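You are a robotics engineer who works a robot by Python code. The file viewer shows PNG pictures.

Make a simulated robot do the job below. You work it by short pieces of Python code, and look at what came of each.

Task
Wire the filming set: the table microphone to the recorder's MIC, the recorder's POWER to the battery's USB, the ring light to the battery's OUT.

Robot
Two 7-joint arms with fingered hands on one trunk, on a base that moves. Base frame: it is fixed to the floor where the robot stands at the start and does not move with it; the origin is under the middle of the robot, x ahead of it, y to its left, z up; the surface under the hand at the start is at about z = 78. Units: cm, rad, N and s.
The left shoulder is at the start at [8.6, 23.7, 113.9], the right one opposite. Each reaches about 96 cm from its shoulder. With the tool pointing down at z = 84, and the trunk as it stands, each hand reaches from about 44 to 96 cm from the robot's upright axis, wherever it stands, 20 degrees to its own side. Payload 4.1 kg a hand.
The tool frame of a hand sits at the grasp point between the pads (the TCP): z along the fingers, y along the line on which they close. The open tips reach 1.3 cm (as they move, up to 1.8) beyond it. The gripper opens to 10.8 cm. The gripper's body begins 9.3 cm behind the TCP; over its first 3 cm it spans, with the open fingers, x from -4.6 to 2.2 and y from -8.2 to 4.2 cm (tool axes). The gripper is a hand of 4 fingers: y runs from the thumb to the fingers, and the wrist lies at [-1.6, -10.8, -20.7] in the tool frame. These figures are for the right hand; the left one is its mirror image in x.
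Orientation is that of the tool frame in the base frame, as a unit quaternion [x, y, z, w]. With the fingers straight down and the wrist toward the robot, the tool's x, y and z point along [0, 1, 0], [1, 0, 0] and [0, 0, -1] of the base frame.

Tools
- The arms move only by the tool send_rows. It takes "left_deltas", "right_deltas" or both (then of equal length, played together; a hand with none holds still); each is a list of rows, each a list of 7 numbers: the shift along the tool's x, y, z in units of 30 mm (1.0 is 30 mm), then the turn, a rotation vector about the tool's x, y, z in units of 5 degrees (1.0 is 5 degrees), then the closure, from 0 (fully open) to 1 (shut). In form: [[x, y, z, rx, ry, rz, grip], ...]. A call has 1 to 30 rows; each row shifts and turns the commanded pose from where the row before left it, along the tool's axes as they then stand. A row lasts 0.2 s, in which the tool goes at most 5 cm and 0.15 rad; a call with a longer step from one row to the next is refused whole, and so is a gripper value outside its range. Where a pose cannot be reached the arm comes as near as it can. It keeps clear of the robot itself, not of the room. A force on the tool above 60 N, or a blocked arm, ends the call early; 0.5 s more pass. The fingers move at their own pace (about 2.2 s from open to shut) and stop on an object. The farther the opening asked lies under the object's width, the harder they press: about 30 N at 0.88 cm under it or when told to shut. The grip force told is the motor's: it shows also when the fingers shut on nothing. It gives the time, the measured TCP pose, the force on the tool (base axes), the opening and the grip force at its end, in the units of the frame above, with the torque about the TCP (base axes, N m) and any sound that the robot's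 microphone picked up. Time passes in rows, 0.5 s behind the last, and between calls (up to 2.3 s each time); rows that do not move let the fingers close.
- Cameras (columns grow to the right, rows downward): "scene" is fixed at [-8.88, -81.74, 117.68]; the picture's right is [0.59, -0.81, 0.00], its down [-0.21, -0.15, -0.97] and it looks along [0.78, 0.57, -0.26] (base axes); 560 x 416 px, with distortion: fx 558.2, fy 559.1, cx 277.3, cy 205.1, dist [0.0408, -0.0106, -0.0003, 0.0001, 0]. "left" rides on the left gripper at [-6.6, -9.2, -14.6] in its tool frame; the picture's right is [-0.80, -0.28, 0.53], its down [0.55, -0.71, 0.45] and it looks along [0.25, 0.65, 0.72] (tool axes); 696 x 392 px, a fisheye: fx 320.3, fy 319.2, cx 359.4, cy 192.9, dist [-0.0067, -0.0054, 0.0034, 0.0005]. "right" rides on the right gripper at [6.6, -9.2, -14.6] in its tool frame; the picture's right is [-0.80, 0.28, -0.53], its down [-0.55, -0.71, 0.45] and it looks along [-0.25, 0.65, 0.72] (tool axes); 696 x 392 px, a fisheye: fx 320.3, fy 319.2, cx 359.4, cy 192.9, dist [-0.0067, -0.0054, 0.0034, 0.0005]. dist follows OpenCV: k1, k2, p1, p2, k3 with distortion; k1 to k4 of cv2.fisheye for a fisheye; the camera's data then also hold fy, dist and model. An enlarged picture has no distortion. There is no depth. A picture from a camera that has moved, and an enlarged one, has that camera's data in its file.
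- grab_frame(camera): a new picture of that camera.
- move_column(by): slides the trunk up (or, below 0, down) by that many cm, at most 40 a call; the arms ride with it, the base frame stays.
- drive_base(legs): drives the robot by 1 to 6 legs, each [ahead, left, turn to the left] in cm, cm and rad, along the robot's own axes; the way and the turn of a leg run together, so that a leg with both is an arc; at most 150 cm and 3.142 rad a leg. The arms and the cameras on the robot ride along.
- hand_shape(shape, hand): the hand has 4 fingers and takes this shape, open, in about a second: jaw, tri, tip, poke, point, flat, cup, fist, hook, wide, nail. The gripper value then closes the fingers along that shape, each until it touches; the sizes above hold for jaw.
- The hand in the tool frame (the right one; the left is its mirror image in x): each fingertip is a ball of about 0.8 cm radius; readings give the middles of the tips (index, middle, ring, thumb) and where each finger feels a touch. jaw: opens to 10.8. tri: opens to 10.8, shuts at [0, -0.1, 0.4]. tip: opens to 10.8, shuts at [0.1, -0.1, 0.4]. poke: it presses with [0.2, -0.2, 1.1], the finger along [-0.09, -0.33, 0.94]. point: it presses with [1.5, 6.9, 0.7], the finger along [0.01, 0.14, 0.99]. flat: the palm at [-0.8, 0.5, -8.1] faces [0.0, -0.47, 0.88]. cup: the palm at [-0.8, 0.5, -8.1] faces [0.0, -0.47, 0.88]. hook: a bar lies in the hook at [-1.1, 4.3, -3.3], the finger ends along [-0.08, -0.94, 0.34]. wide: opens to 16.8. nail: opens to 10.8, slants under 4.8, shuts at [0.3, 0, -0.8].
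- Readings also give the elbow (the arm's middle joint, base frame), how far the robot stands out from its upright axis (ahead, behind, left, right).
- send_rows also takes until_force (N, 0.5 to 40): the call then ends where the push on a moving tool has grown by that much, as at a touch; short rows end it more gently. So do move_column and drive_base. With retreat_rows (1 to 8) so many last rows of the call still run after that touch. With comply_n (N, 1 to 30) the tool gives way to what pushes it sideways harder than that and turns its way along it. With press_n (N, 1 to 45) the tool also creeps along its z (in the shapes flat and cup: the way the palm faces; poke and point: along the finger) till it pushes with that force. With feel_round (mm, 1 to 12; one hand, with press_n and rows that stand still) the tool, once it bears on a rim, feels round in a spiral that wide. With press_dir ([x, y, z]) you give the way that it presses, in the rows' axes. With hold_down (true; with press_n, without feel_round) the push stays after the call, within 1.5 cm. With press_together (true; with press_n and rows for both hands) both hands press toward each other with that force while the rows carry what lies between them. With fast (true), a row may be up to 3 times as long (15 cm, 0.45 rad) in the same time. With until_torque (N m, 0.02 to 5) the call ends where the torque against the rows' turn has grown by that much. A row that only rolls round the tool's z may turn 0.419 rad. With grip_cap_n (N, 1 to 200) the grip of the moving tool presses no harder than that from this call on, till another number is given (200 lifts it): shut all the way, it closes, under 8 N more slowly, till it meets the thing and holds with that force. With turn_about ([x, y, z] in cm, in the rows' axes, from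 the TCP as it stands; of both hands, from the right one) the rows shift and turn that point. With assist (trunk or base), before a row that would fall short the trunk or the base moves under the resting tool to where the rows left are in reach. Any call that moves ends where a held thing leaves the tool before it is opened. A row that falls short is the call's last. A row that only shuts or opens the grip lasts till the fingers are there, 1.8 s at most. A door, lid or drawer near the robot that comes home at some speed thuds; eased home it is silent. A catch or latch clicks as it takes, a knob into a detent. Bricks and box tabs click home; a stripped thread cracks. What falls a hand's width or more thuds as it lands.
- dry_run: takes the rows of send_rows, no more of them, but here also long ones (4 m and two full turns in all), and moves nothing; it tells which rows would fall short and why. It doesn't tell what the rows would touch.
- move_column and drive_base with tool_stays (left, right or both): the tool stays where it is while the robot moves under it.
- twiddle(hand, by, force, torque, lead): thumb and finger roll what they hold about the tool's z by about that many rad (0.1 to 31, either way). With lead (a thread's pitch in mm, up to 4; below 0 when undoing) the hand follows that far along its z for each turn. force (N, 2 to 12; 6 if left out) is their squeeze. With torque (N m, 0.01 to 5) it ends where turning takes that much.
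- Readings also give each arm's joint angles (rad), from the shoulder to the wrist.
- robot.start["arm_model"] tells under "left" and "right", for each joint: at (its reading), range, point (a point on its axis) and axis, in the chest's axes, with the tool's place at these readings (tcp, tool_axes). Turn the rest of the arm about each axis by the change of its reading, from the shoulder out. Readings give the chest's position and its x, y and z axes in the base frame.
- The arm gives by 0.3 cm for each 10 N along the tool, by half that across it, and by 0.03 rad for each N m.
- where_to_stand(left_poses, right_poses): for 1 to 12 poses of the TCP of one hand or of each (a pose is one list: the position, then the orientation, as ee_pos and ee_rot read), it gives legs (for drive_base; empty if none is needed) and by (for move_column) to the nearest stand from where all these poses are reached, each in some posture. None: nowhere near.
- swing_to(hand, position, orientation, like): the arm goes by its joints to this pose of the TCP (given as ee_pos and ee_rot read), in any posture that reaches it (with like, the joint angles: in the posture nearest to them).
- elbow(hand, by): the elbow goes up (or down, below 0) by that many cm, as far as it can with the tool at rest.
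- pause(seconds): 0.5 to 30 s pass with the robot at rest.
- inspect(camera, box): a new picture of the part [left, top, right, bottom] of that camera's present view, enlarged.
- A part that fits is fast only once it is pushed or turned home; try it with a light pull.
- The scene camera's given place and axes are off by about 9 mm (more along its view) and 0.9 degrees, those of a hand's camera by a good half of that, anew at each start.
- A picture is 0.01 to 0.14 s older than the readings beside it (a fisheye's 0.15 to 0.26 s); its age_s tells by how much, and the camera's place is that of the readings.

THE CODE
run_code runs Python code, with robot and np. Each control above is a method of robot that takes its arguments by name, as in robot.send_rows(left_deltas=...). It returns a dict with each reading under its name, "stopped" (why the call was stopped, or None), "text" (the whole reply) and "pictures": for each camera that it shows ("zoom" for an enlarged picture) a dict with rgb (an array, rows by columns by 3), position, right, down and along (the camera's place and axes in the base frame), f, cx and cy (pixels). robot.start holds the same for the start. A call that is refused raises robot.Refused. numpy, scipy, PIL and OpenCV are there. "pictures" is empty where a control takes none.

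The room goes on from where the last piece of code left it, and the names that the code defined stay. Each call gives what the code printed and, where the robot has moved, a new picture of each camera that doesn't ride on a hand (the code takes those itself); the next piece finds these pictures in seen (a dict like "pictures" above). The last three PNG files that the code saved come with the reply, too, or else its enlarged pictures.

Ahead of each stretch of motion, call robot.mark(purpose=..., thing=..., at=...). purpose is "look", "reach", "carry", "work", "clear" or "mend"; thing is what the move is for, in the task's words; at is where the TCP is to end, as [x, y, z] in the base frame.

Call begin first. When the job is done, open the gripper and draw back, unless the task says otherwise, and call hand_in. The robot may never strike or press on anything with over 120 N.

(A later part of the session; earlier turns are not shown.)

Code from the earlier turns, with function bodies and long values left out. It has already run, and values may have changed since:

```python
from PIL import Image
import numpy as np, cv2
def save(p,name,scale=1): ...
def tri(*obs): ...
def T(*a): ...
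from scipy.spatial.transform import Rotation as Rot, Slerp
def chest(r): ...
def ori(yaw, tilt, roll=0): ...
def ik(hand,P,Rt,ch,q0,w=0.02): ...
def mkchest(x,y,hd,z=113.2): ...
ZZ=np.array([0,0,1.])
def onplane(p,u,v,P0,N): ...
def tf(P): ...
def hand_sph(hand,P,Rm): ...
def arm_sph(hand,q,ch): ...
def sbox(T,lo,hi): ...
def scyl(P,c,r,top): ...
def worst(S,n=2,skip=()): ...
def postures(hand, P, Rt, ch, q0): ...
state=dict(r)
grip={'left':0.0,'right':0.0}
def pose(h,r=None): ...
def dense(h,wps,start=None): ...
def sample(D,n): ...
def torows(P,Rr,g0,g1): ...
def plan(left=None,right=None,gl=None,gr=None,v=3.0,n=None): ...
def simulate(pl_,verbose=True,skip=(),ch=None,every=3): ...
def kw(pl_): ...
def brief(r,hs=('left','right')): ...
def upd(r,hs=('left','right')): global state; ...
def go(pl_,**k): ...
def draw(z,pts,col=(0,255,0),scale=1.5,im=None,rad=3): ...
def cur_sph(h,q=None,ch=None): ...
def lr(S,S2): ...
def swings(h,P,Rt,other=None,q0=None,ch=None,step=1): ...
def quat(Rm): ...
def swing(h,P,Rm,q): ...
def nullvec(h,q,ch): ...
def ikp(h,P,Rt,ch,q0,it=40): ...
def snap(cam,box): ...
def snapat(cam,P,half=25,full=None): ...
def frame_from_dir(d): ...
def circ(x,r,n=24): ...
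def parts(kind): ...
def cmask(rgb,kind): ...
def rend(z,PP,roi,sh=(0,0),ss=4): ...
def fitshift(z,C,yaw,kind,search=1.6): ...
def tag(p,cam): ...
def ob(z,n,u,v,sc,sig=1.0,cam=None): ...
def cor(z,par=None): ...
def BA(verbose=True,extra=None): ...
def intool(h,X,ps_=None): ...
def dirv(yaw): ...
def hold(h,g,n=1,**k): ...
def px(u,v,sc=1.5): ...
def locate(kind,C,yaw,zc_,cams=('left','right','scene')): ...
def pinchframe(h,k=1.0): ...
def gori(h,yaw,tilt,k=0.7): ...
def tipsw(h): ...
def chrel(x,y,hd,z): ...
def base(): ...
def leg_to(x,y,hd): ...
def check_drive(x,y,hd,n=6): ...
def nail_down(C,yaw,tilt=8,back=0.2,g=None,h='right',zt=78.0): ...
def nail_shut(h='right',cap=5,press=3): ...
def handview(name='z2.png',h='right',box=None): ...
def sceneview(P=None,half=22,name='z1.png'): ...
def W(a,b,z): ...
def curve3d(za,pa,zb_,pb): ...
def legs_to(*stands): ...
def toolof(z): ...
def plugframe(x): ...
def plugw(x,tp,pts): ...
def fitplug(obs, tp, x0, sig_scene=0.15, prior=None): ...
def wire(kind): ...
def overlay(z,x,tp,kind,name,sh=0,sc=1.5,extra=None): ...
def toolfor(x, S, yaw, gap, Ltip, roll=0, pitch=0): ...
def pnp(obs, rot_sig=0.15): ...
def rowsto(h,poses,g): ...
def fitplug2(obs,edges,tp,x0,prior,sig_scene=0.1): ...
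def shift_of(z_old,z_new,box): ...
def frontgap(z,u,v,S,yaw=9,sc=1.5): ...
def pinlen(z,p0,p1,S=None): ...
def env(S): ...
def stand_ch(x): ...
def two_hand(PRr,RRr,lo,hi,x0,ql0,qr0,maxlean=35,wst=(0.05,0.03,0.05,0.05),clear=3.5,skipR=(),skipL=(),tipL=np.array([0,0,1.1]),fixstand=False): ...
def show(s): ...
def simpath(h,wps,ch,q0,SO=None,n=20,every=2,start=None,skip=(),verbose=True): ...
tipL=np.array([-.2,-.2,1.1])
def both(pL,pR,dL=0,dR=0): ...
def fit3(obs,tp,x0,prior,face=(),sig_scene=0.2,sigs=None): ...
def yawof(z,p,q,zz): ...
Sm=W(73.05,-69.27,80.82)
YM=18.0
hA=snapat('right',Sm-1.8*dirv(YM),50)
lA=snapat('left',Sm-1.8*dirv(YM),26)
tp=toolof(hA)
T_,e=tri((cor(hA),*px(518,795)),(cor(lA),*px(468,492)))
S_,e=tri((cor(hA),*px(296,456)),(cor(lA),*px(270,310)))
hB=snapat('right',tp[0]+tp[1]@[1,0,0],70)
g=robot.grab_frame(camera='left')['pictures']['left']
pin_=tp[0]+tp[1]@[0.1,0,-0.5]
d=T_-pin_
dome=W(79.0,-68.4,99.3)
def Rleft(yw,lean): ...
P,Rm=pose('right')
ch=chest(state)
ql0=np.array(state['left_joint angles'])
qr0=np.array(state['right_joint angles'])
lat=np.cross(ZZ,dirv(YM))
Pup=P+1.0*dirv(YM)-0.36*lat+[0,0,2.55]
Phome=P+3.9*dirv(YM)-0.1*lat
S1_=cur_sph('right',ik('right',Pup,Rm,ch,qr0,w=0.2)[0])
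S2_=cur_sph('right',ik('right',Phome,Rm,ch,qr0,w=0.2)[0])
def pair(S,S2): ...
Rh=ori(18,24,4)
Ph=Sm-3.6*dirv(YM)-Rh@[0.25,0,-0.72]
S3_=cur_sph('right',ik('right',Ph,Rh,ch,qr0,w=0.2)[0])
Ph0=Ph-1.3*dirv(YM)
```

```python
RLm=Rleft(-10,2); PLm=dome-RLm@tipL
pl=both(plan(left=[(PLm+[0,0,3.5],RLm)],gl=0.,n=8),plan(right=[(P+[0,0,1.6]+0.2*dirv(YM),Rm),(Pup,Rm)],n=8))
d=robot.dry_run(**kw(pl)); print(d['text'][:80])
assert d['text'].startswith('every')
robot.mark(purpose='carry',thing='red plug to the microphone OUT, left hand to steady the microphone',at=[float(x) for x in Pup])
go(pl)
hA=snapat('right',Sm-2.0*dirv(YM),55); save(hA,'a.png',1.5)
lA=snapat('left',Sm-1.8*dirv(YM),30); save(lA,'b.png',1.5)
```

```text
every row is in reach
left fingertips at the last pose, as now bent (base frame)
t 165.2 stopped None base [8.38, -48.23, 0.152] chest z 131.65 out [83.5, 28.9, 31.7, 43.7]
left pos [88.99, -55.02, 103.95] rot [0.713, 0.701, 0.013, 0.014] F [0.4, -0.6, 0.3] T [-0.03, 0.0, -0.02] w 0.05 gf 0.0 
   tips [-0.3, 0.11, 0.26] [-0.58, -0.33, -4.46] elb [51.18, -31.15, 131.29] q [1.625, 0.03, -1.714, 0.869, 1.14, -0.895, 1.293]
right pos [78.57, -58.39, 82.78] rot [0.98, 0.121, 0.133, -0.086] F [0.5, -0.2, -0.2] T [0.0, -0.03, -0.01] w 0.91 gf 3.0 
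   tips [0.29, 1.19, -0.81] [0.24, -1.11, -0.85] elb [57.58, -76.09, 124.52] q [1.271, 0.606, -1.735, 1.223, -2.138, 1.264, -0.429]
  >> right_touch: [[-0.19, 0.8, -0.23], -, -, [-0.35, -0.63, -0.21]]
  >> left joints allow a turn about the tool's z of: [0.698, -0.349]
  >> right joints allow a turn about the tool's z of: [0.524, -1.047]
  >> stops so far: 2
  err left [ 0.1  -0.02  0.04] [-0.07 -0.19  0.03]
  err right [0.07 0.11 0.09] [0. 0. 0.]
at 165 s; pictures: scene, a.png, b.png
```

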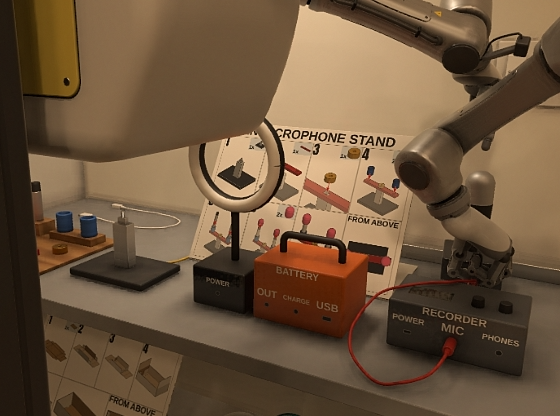

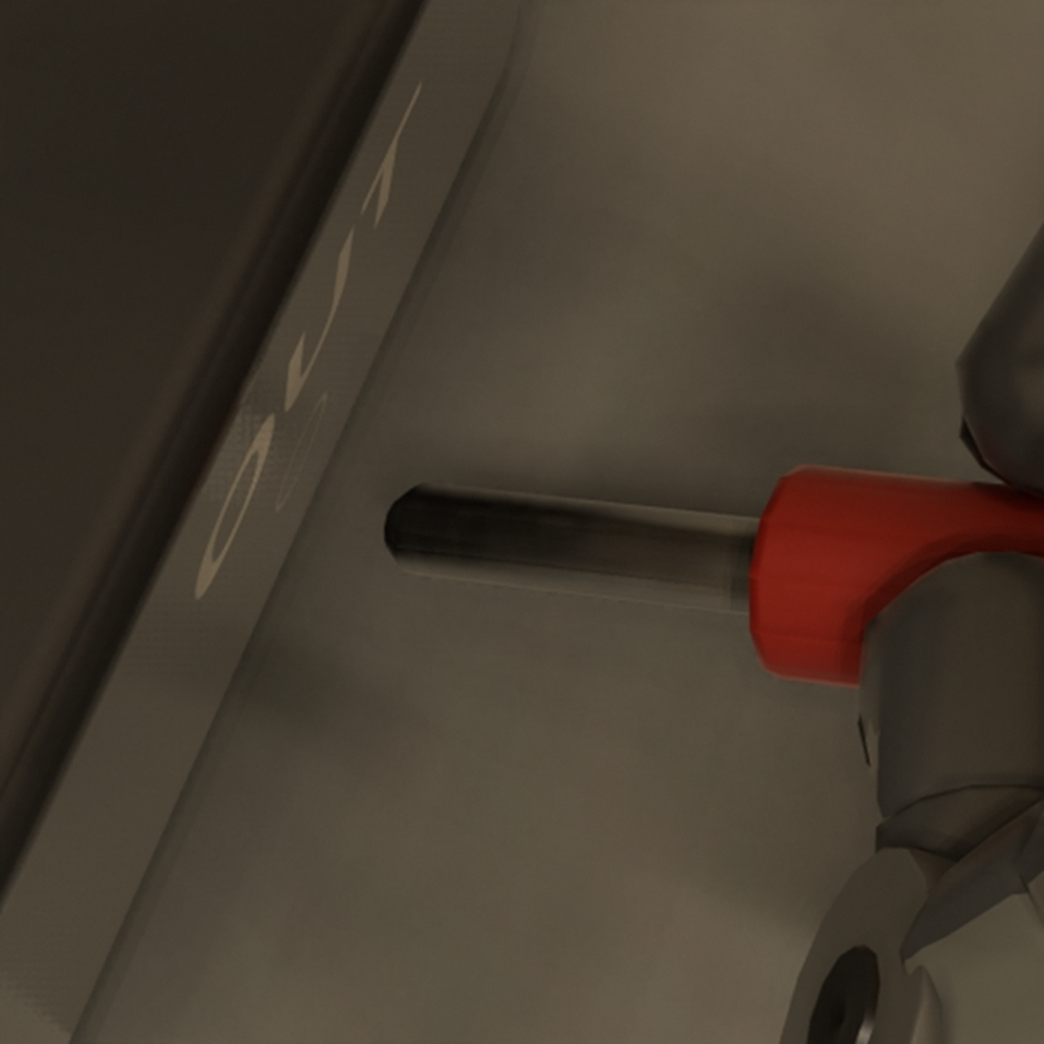

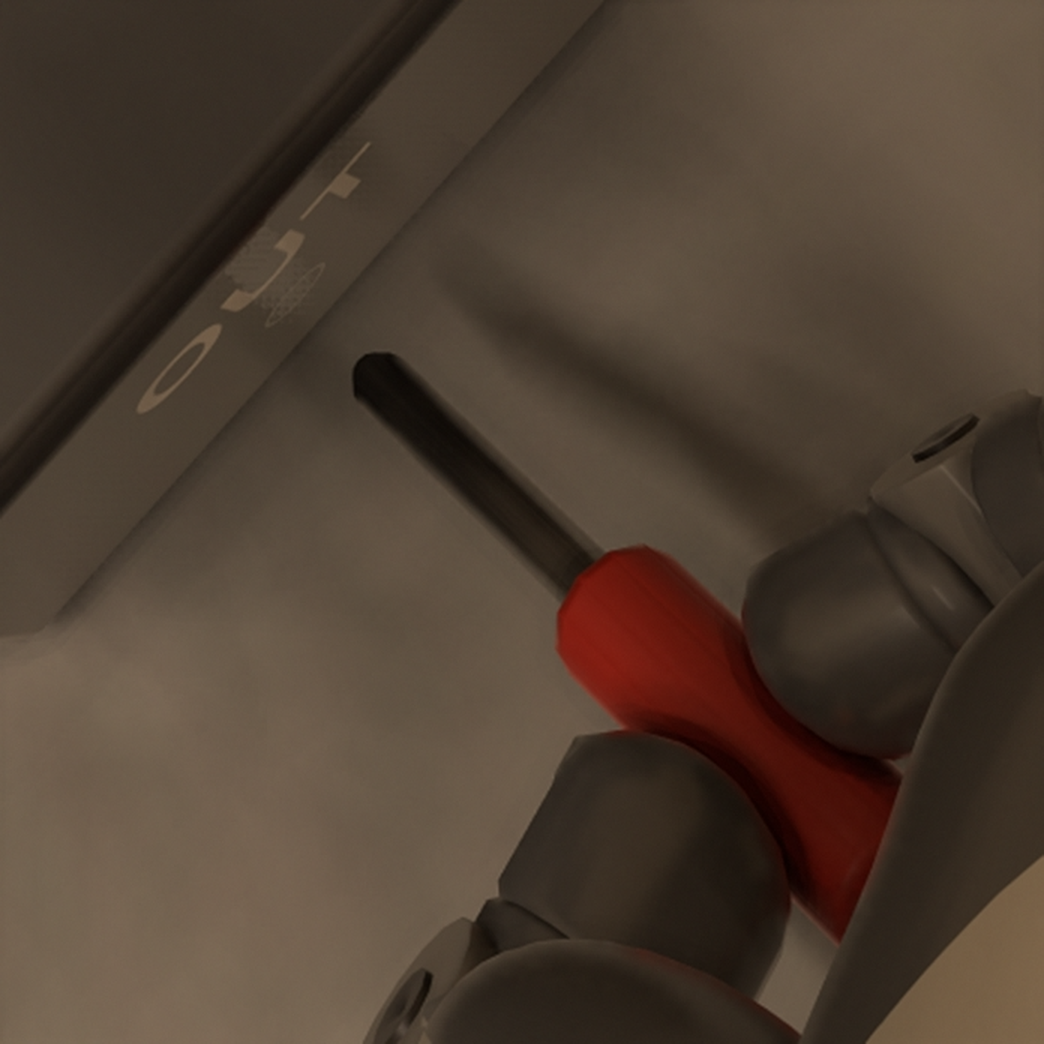

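```python
hB=snapat('right',Sm-0.5*dirv(YM),14); lB=snapat('left',Sm-0.5*dirv(YM),9)
def bright(z,name,g=2.0,sc=1.5):
    im=np.clip(np.asarray(z['rgb']).astype(float)*g,0,255).astype(np.uint8); Image.fromarray(cv2.resize(im,None,fx=sc,fy=sc,interpolation=cv2.INTER_CUBIC)).save(name)
bright(hB,'a.png'); bright(lB,'b.png')
def t2(z1,p1,z2,p2): 
    X,e=tri((cor(z1),*px(*p1)),(cor(z2),*px(*p2))); return X,e[0]
T_,e1=t2(hA,(392,521),lA,(364,364)); S_,e2=t2(hA,(301,453),lA,(295,295)); F_,e3=t2(hA,(785,573),lA,(600,597))
fr=lambda d,yaw=None:np.array([d@dirv(yaw or YM),d@np.cross(ZZ,dirv(yaw or YM)),d[2]])
print(tf(T_),e1,tf(S_),e2,tf(F_),e3); print('socket-tip',fr(S_-T_),'axis',fr(T_-F_),np.linalg.norm(T_-F_))
```

```text
[ 72.21 -69.26  80.55] 0.03 [ 72.91 -69.2   81.07] 0.04 [ 69.74 -69.76  81.99] 0.04
socket-tip [ 0.7  -0.05  0.52] axis [ 2.52  0.11 -1.44] 2.9017758316176314
at 165 s; pictures: a.png, b.png
```

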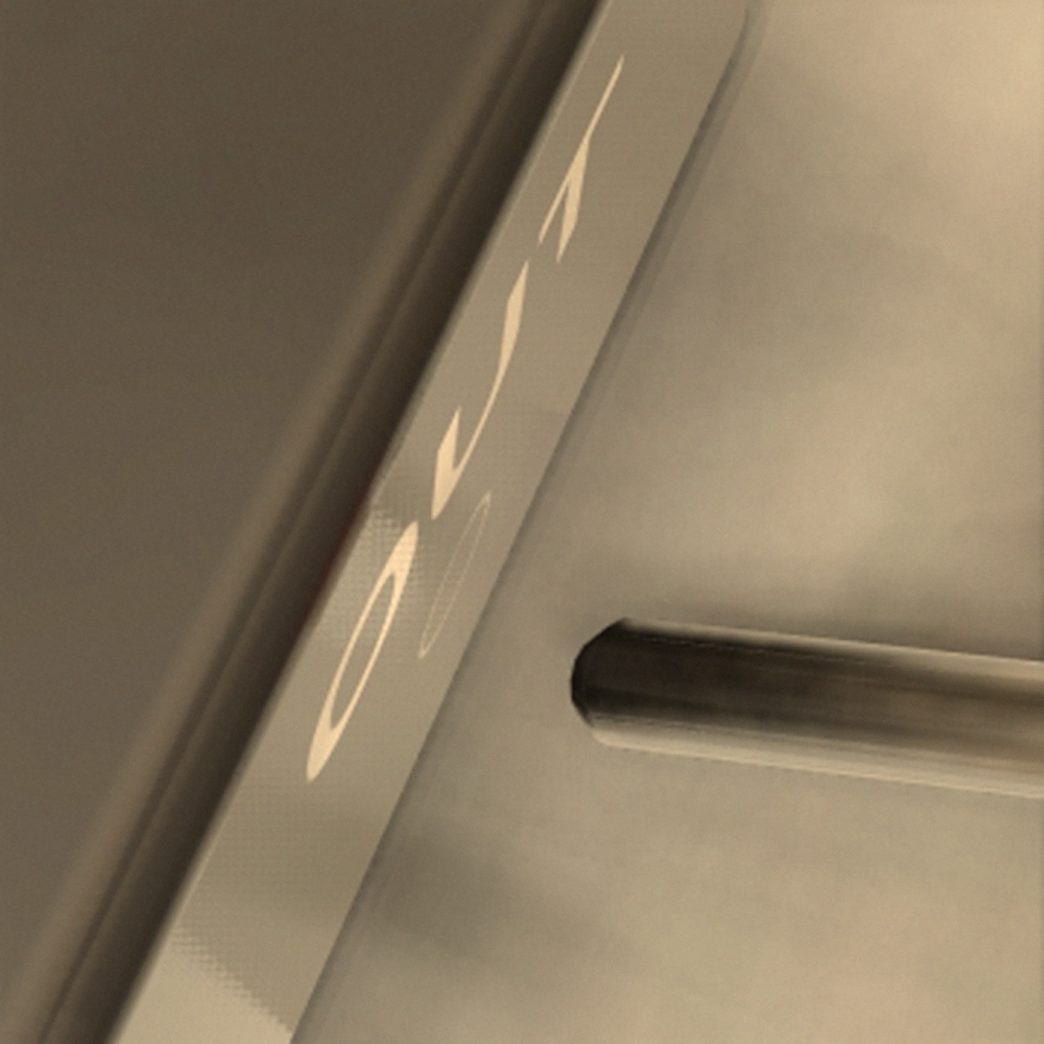

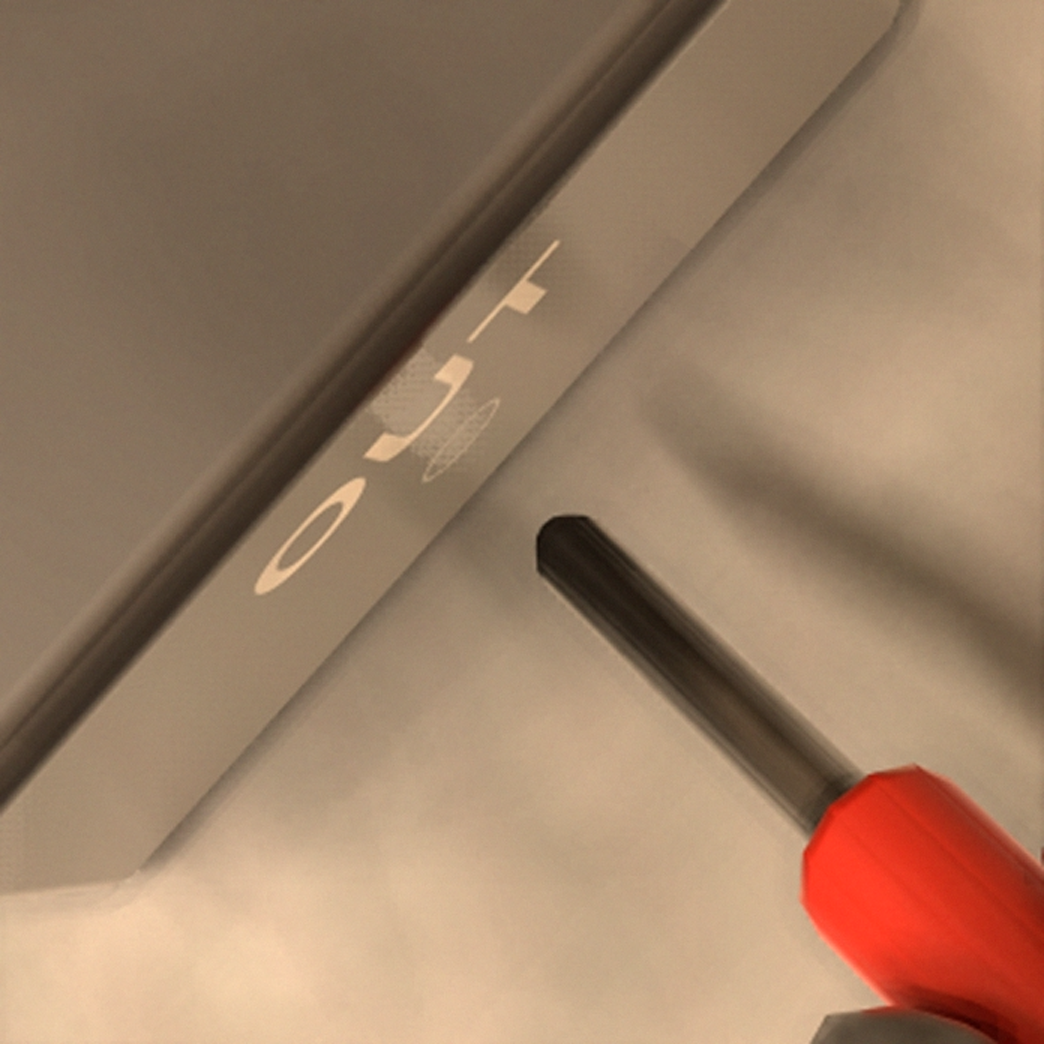

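```python
T_,e1=t2(hB,(585,672),lB,(551,531)); S_,e2=t2(hB,(455,575),lB,(461,440)); dd=fr(S_-T_); print(dd,e1,e2)
def nudge(d,yaw,h='right',n=3,**k):
    P,Rm=pose(h); v=d[0]*dirv(yaw)+d[1]*np.cross(ZZ,dirv(yaw))+d[2]*ZZ
    r=robot.send_rows(**{h+'_deltas':[[*map(float,Rm.T@v/3/n),0,0,0,grip[h]]]*n},**k); upd(r,(h,)); return r
nudge([dd[0]-0.25,dd[1],dd[2]-0.02],YM)
hB=snapat('right',Sm-0.5*dirv(YM),14); lB=snapat('left',Sm-0.5*dirv(YM),9); bright(hB,'a.png'); bright(lB,'b.png')
```

```text
[ 0.71 -0.06  0.51] 0.03 0.04
t 166.0 stopped None base [8.38, -48.23, 0.152] chest z 131.64 out [83.6, 28.9, 31.6, 43.7]
right pos [79.09, -58.53, 83.06] rot [0.98, 0.121, 0.133, -0.086] F [0.0, 0.1, 0.1] T [-0.04, -0.03, 0.01] w 0.91 gf 3.4 
   tips [0.29, 1.19, -0.81] [0.24, -1.11, -0.85] elb [57.5, -76.07, 124.71] q [1.276, 0.609, -1.731, 1.215, -2.129, 1.264, -0.445]
  >> right_touch: [[-0.16, 0.79, -0.21], -, -, [-0.33, -0.58, -0.19]]
  >> right joints allow a turn about the tool's z of: [0.349, -1.047]
  >> stops so far: 2
at 166 s; pictures: scene, a.png, b.png
```

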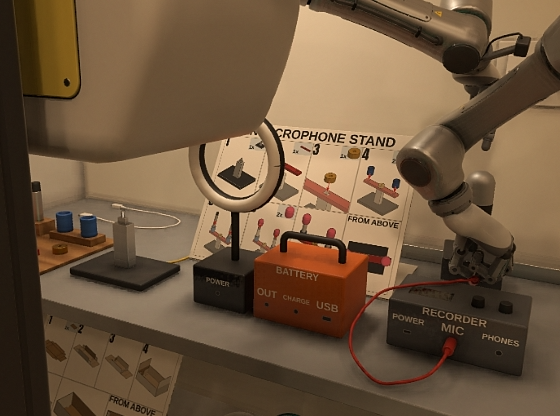

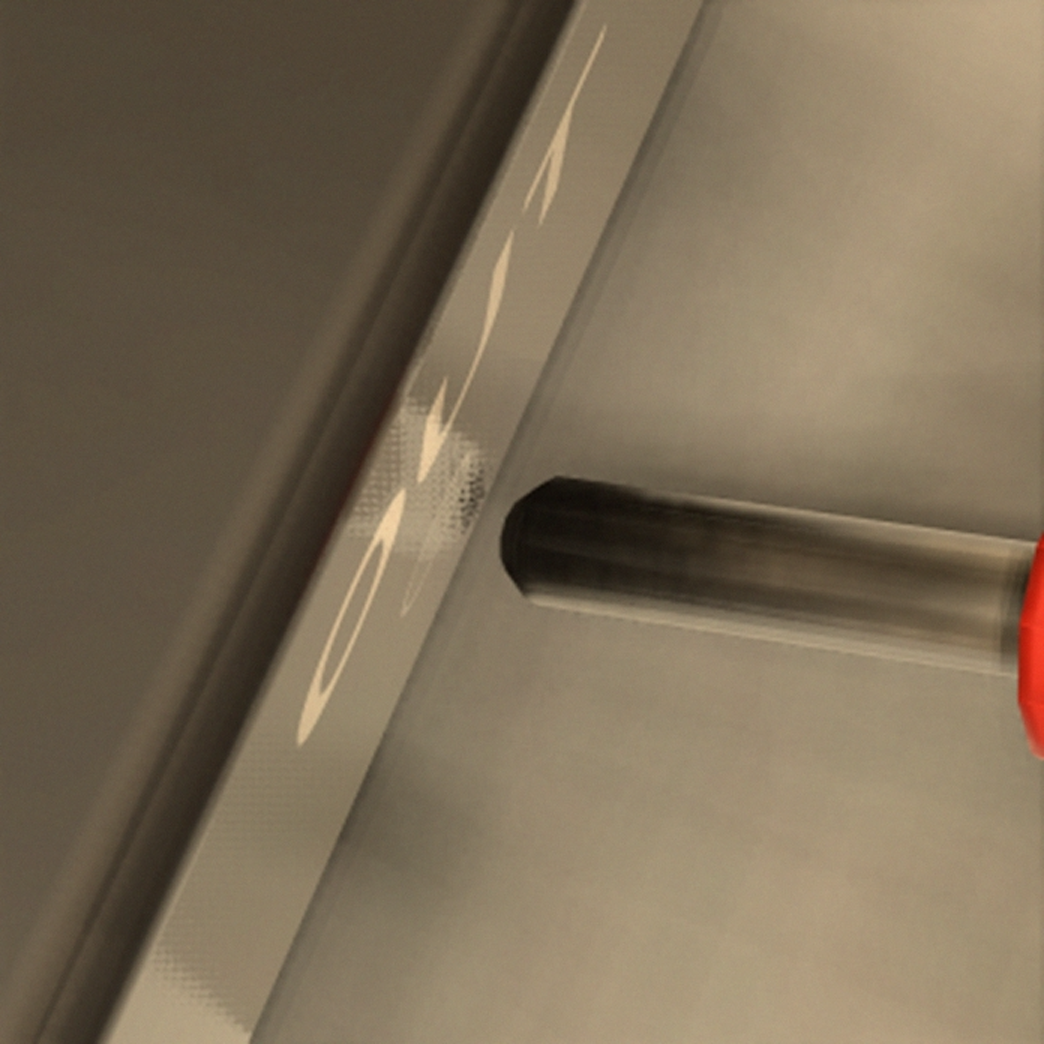

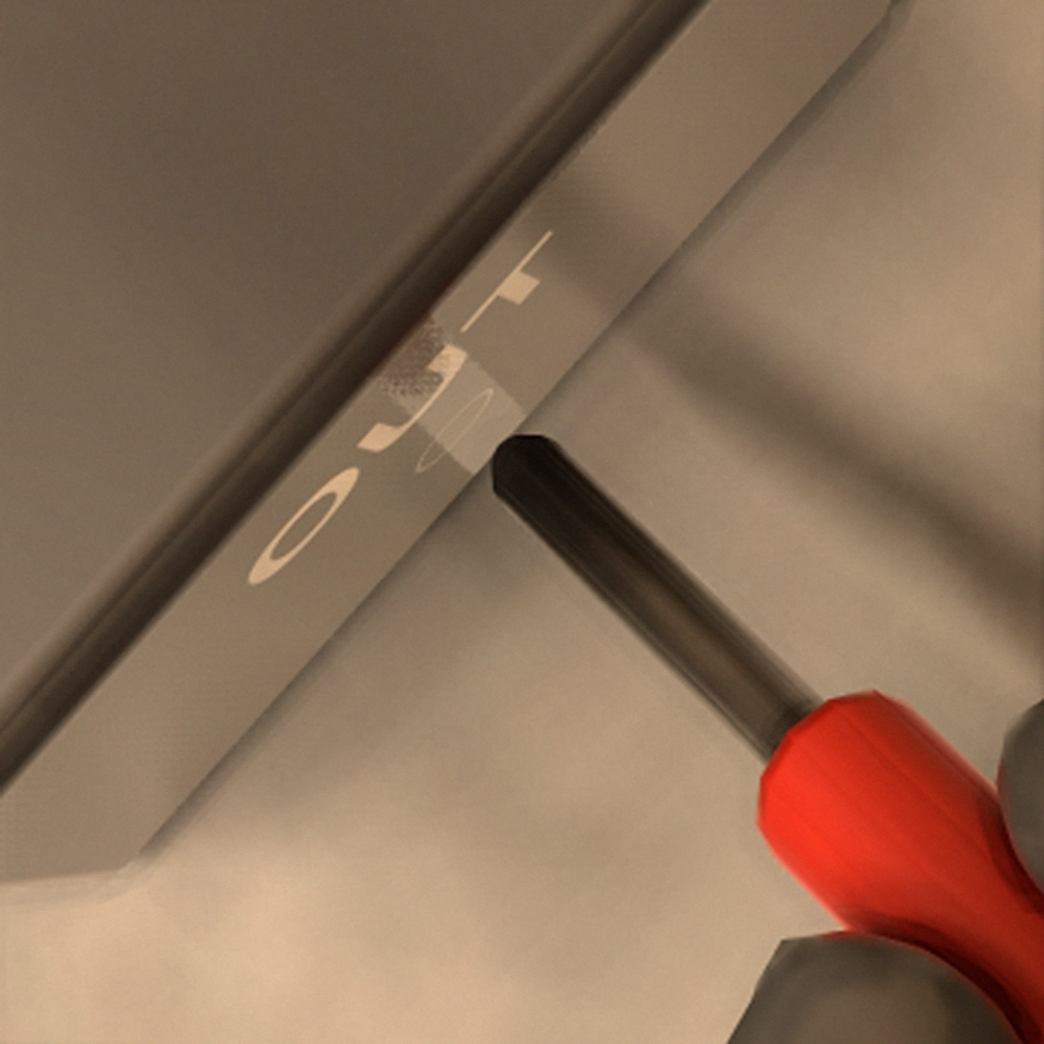

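```python
T_,e1=t2(hB,(514,536),lB,(507,451)); S_,e2=t2(hB,(434,531),lB,(455,430)); F_,e3=t2(hB,(1058,640),lB,(810,742)); dd=fr(S_-T_); print(dd,e1,e2,fr(T_-F_),e3)
P,Rm=pose('right'); print(fr(T_-(P+Rm@[-0.2,0.1,-0.2])), tf(S_))
```

```text
[0.33 0.15 0.11] 0.07 0.1 [ 2.51  0.1  -1.08] 0.04
[ 4.08  0.23 -2.  ] [ 73.02 -69.26  81.28]
at 166 s; pictures: none, as the robot has not moved
```

```python
P,Rm=pose('right')
robot.mark(purpose='work',thing='red plug into the microphone OUT',at=[float(x) for x in Sm-1.9*dirv(YM)])
def rowsv(vs,yaw,h='right',g=None):
    P,Rm=pose(h); g=grip[h] if g is None else g
    return [[*map(float,Rm.T@(d[0]*dirv(yaw)+d[1]*np.cross(ZZ,dirv(yaw))+d[2]*ZZ)/3),0,0,0,g] for d in vs]
r=robot.send_rows(right_deltas=rowsv([[0.08,0.14,0.09],[0.1,0,0],[0.12,0,0],[0.12,0,0],[0.08,0,0],[0,0,0],[0,0,0]],YM)); upd(r,('right',))
hB=snapat('right',Sm-0.5*dirv(YM),14); lB=snapat('left',Sm-0.5*dirv(YM),9); bright(hB,'a.png'); bright(lB,'b.png')
```

```text
t 167.5 stopped None base [8.38, -48.23, 0.152] chest z 131.64 out [83.6, 28.9, 31.6, 43.3]
right pos [79.42, -58.08, 83.3] rot [0.98, 0.121, 0.133, -0.086] F [-0.2, -0.6, 0.7] T [-0.02, 0.0, 0.01] w 0.91 gf 3.3 
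   tips [0.29, 1.19, -0.81] [0.24, -1.11, -0.85] elb [57.59, -75.48, 124.98] q [1.279, 0.599, -1.728, 1.197, -2.124, 1.264, -0.456]
  >> left_mean force: [0.25, 0.16, -0.07]
  >> right_mean force: [-0.07, -0.34, -0.31]
  >> right_touch: [[-0.22, 0.76, -0.2], -, -, [-0.32, -0.64, -0.14]]
  >> right joints allow a turn about the tool's z of: [0.349, -1.047]
  >> stops so far: 2
at 168 s; pictures: scene, a.png, b.png
```

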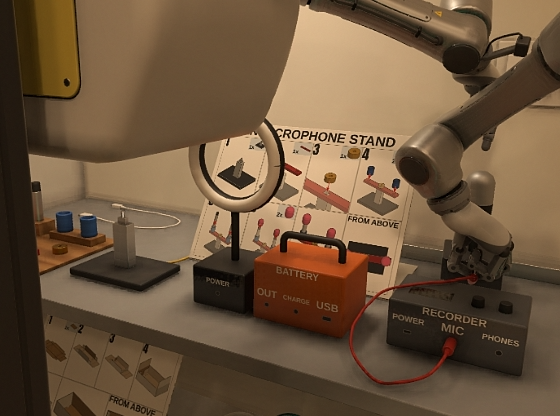

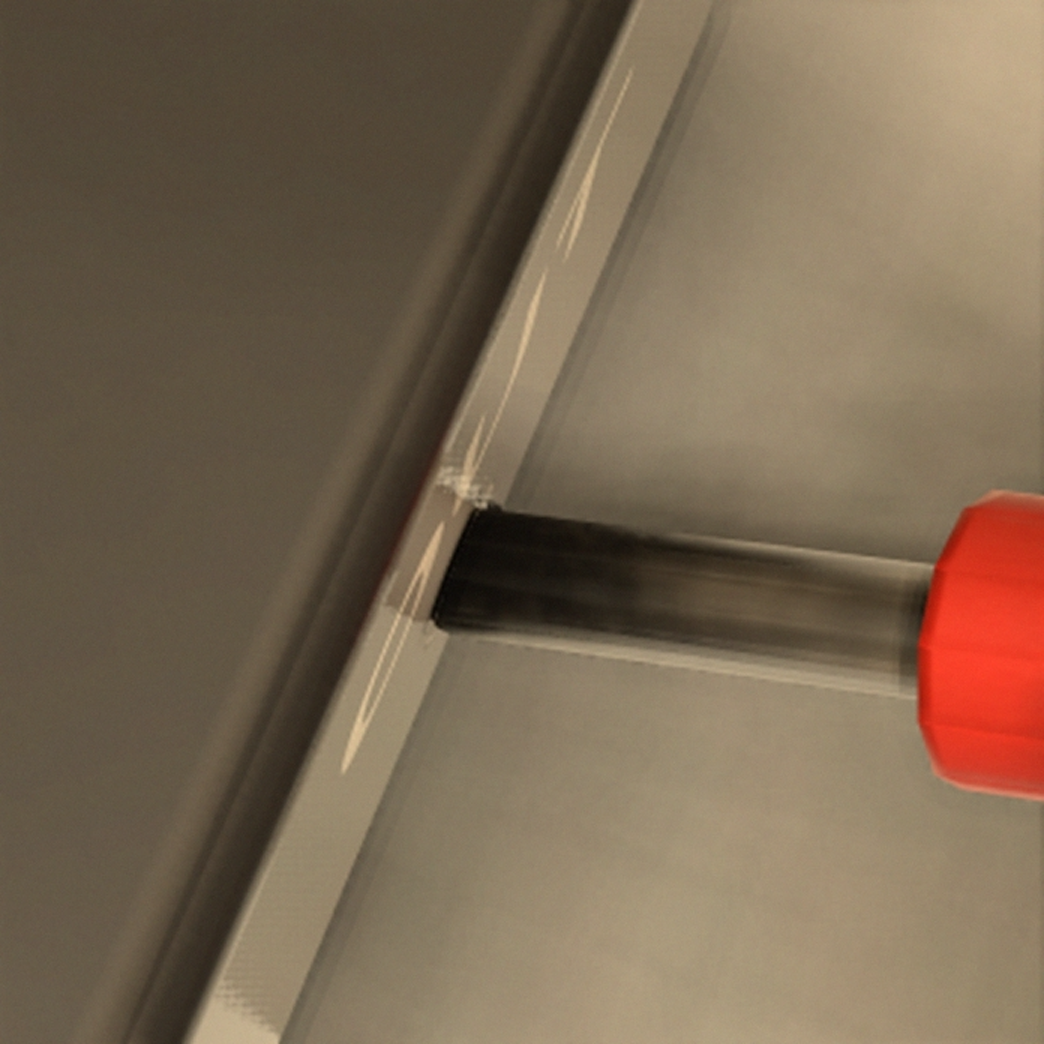

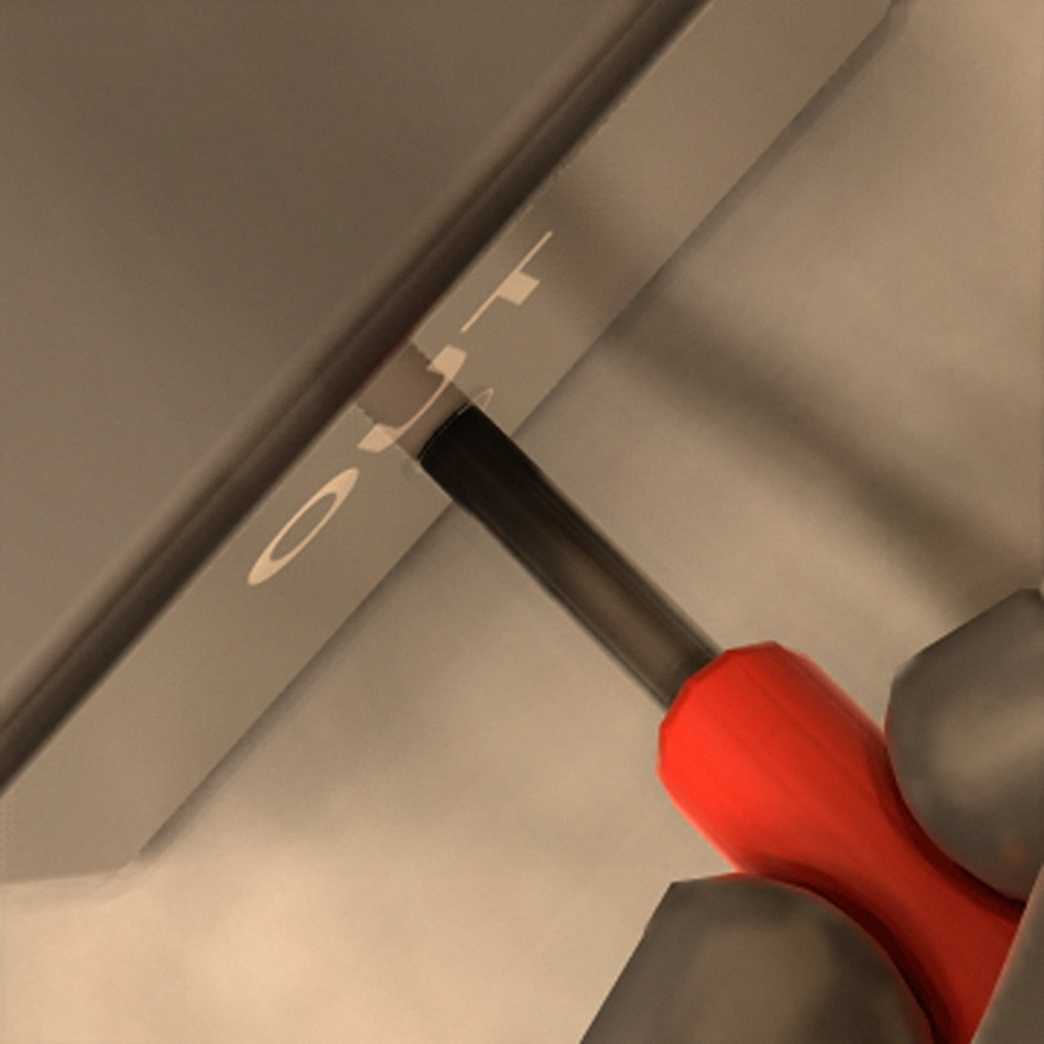

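```python
th=np.radians([32,28.5,25,21.5,18,14.5,11,8,5.5,3,1.5,0]); ee=np.interp(np.degrees(th),[0,5,10,15,20,25,32],[0.85,0.52,0.35,0.22,0.13,0.06,0])
X_=np.c_[-(4.8*np.cos(th)-4.07)+ee,np.linspace(0,0.13,len(th)),4.8*np.sin(th)-2.544]
r=robot.send_rows(right_deltas=rowsv(np.diff(X_,axis=0),YM),until_force=3.5); upd(r,('right',))
hB=snapat('right',Sm-2*dirv(YM),50); lB=snapat('left',Sm-2*dirv(YM),9); bright(hB,'a.png'); bright(lB,'b.png')
```

```text
t 170.0 stopped None base [8.38, -48.23, 0.152] chest z 131.64 out [83.6, 28.9, 31.6, 42.3]
right pos [79.48, -58.0, 80.77] rot [0.98, 0.121, 0.133, -0.086] F [0.9, -0.9, 1.7] T [-0.03, 0.01, 0.0] w 0.91 gf 3.9 
   tips [0.29, 1.19, -0.81] [0.14, -1.09, -1.01] elb [57.51, -74.68, 122.85] q [1.243, 0.559, -1.731, 1.127, -2.142, 1.23, -0.464]
  >> right_touch: [[-0.17, 0.79, -0.18], -, -, [-0.28, -0.59, -0.17]]
  >> right joints allow a turn about the tool's z of: [0.698, -1.047]
  >> stops so far: 2
at 170 s; pictures: scene, a.png, b.png
```

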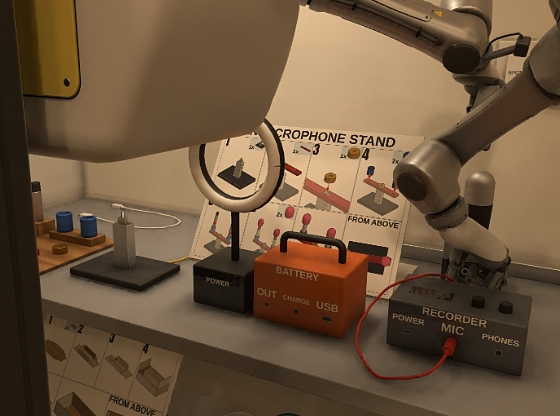

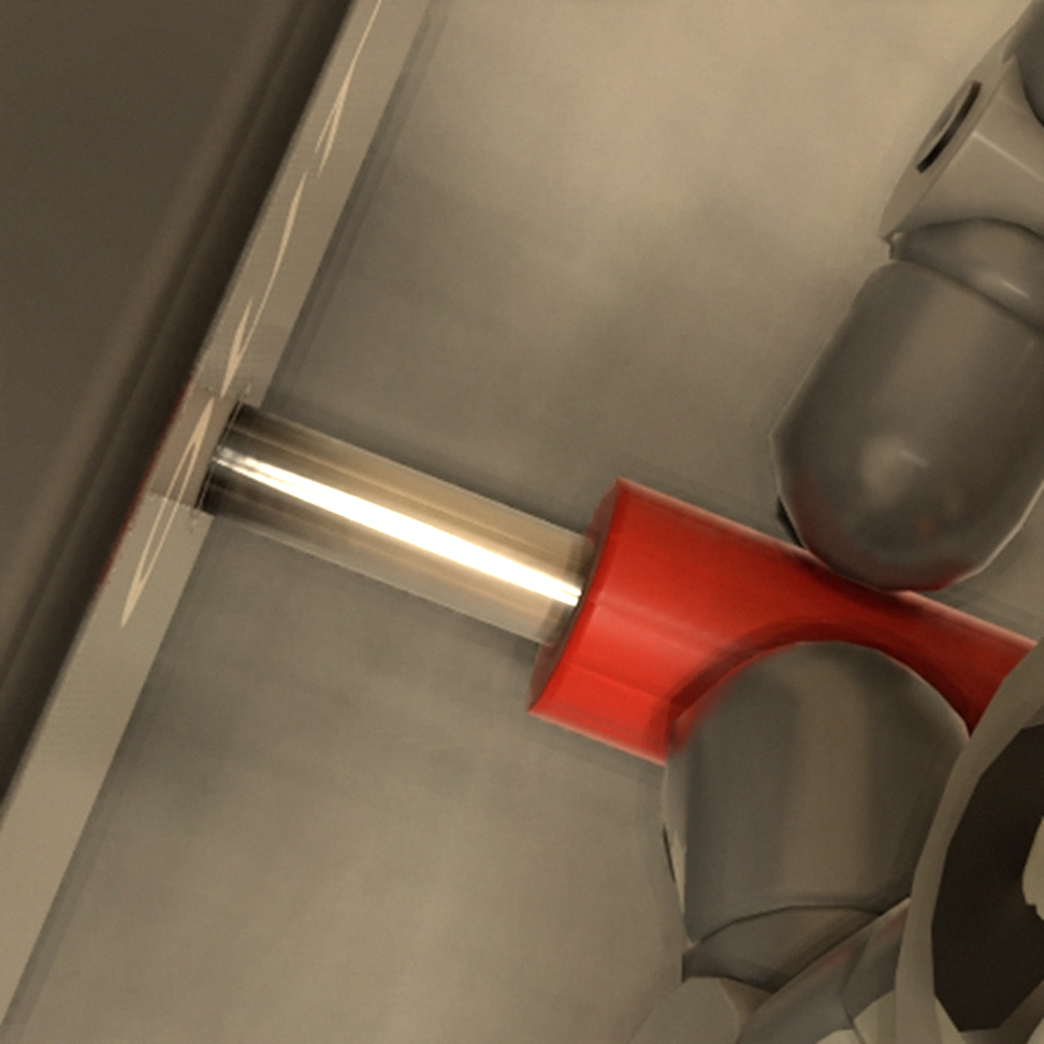

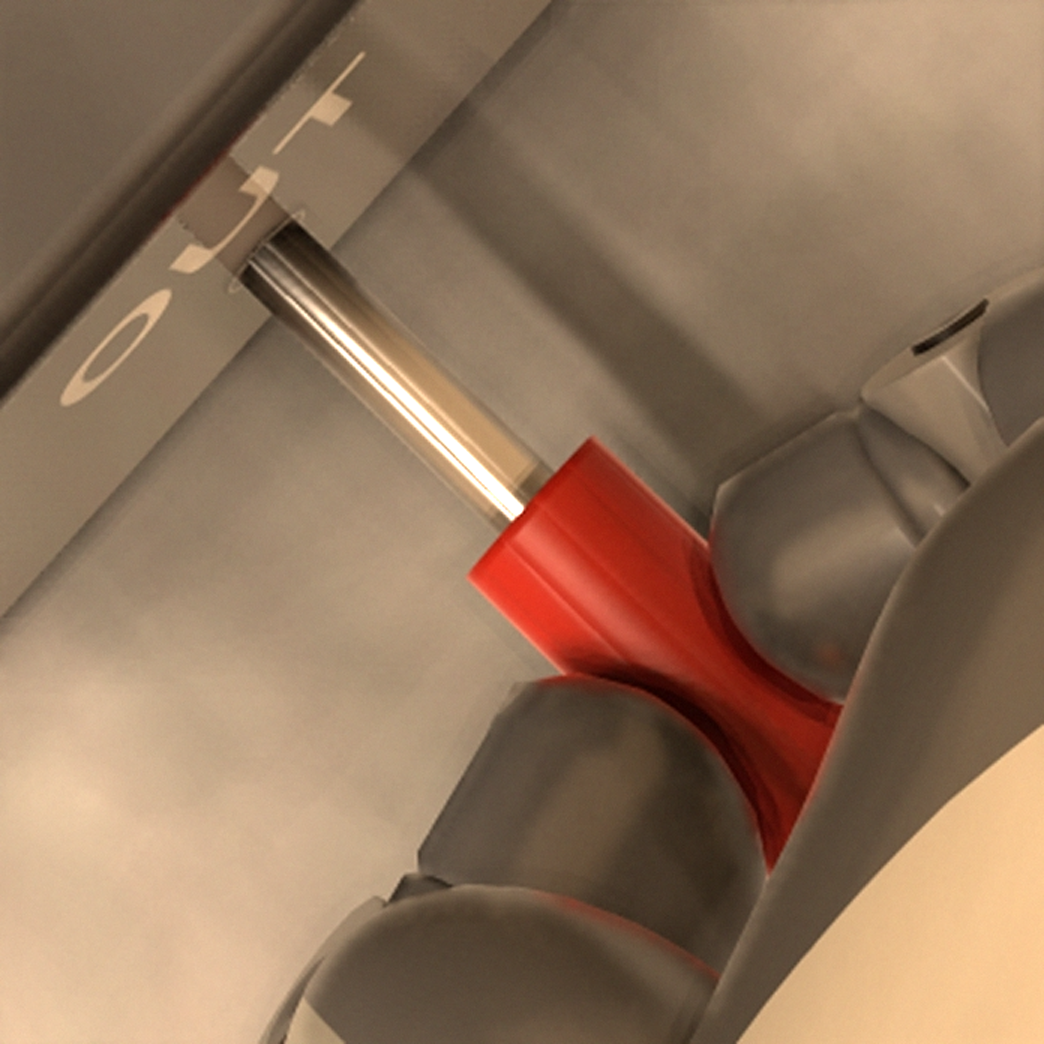

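```python
S_,e2=t2(hB,(224,457),lB,(267,252)); F_,e3=t2(hB,(576,596),lB,(532,506)); dd=fr(S_-F_); print(dd,e2,e3)
cz=np.clip(dd[2]/dd[0]*4.0,-.25,.25); cy=np.clip(dd[1]/dd[0]*4.0,-.2,.2); print(cy,cz)
r=robot.send_rows(right_deltas=rowsv([[0.1,cy*.4,cz*.4],[0.15,cy*.4,cz*.4]]+[[0.18,0,0]]*6,YM),until_force=3); upd(r,('right',))
hB=snapat('right',Sm-2*dirv(YM),50); lB=snapat('left',Sm-2*dirv(YM),9); bright(hB,'a.png'); bright(lB,'b.png')
```

```text
[2.1  0.02 0.18] 0.01 0.01
0.03912115225924612 0.25
t 172.1 stopped None base [8.38, -48.23, 0.152] chest z 131.64 out [83.5, 28.9, 31.6, 41.5]
right pos [80.69, -57.5, 81.0] rot [0.98, 0.121, 0.133, -0.086] F [-1.2, -0.6, 1.3] T [-0.02, -0.03, -0.03] w 0.76 gf 5.9 
   tips [0.29, 1.19, -0.81] [0.16, -1.07, -0.99] elb [57.71, -73.77, 122.74] q [1.244, 0.538, -1.721, 1.068, -2.128, 1.22, -0.504]
  >> right_touch: [[-0.21, 0.78, -0.06], -, -, [-0.36, -0.57, -0.06]]
  >> right joints allow a turn about the tool's z of: [0.349, -1.047]
  >> stops so far: 2
at 172 s; pictures: scene, a.png, b.png
```

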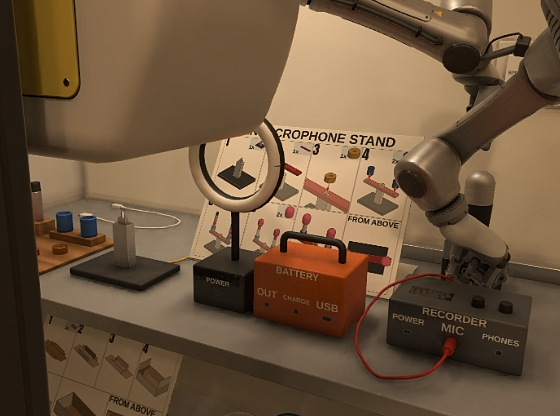

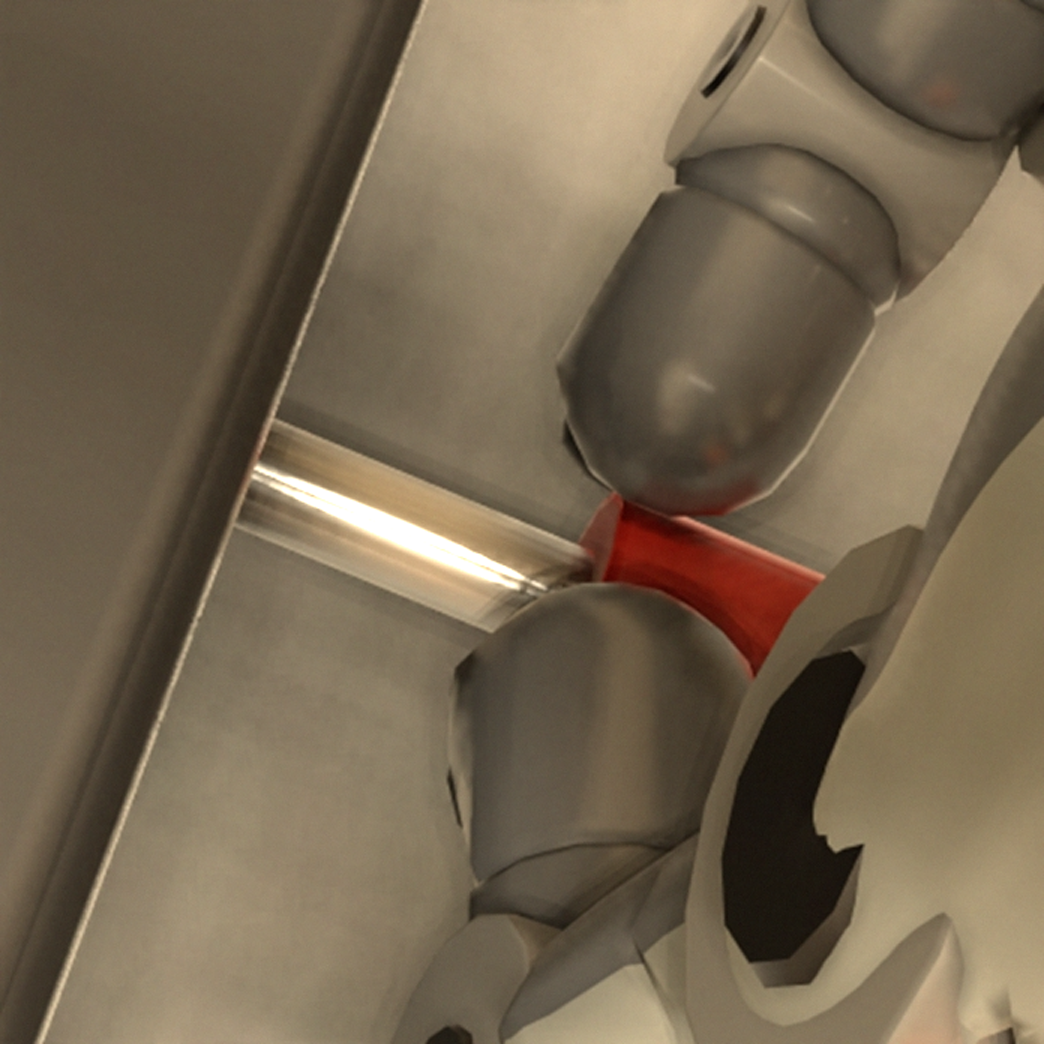

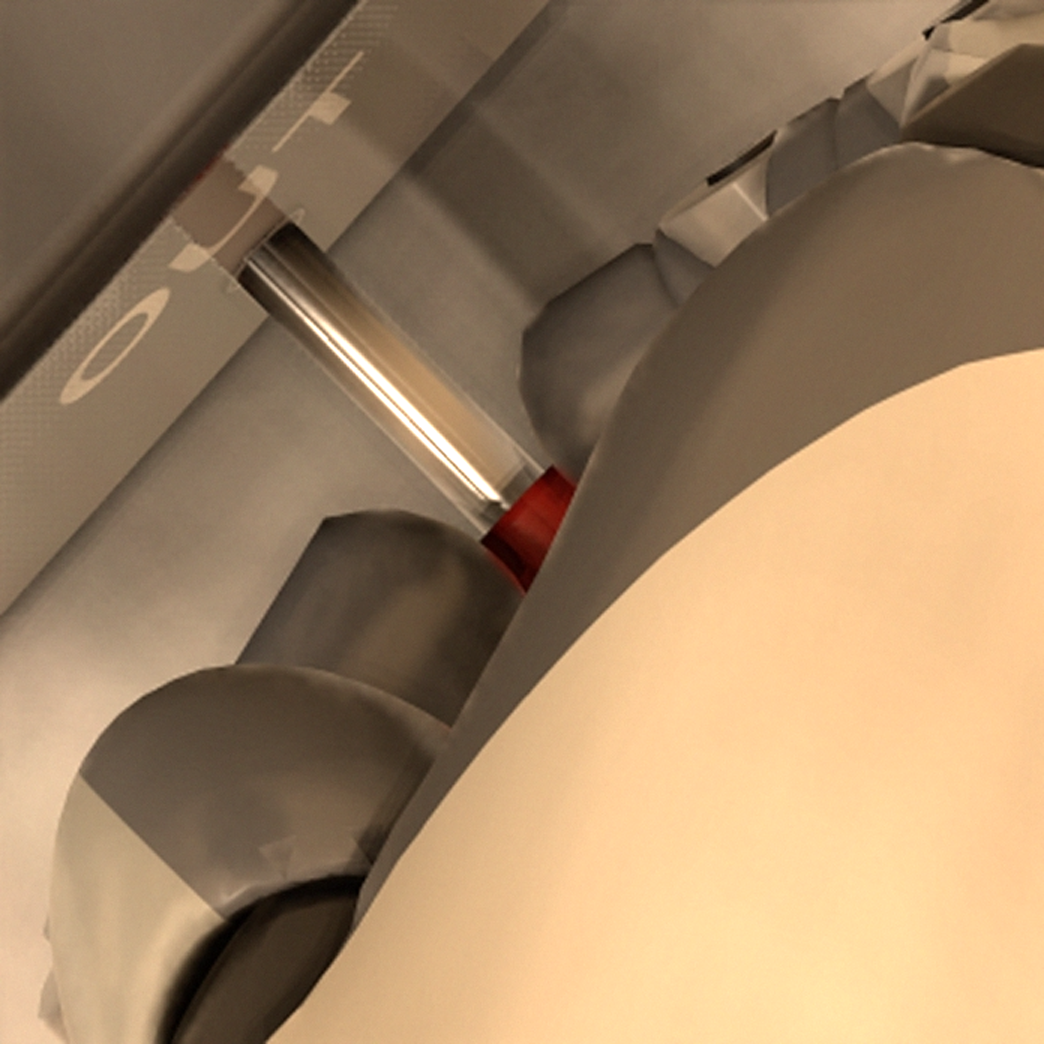

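```python
P,Rm=pose('right'); mid=P+Rm@[0.25,0.0,-0.82]; cur=fr(Sm-mid); print(cur)
dv=np.array([cur[0]-5.65,0,81.1-mid[2]]); Pt=P+dv[0]*dirv(YM)+dv[2]*ZZ; print(dv,tf(Pt),worst(hand_sph('right',Pt,Rm),3))
robot.mark(purpose='mend',thing='red plug in the microphone OUT: new hold behind its shoulder',at=[float(x) for x in Pt])
grip['right']=0.82
r=robot.send_rows(right_deltas=[[0,0,0,0,0,0,0.82]]+rowsv([dv*k for k in (0.12,0.22,0.26,0.24,0.16)],YM),until_force=3); upd(r,('right',))
hB=snapat('right',Sm-3*dirv(YM),65); lB=snapat('left',Sm-3*dirv(YM),30); bright(hB,'a.png'); bright(lB,'b.png')
```

```text
[ 2.34 -0.11 -1.03]
[-3.31  0.   -0.75] [ 67.43 -69.93  80.25] [(1.0, 'rec', 8), (2.3, 'table', 0), (4.5, 'card', 16)]
t 175.0 stopped None base [8.38, -48.23, 0.152] chest z 131.64 out [83.6, 28.9, 31.6, 43.2]
right pos [77.68, -58.56, 80.0] rot [0.98, 0.12, 0.134, -0.085] F [0.5, 0.4, 0.3] T [0.0, -0.03, 0.0] w 1.96 gf 0.0 
   tips [0.23, 1.78, -0.72] [0.17, -1.83, -0.9] elb [57.33, -75.76, 122.86] q [1.234, 0.578, -1.749, 1.196, -2.166, 1.239, -0.405]
  >> right joints allow a turn about the tool's z of: [4.014, -1.047]
  >> stops so far: 2
at 175 s; pictures: scene, a.png, b.png
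```

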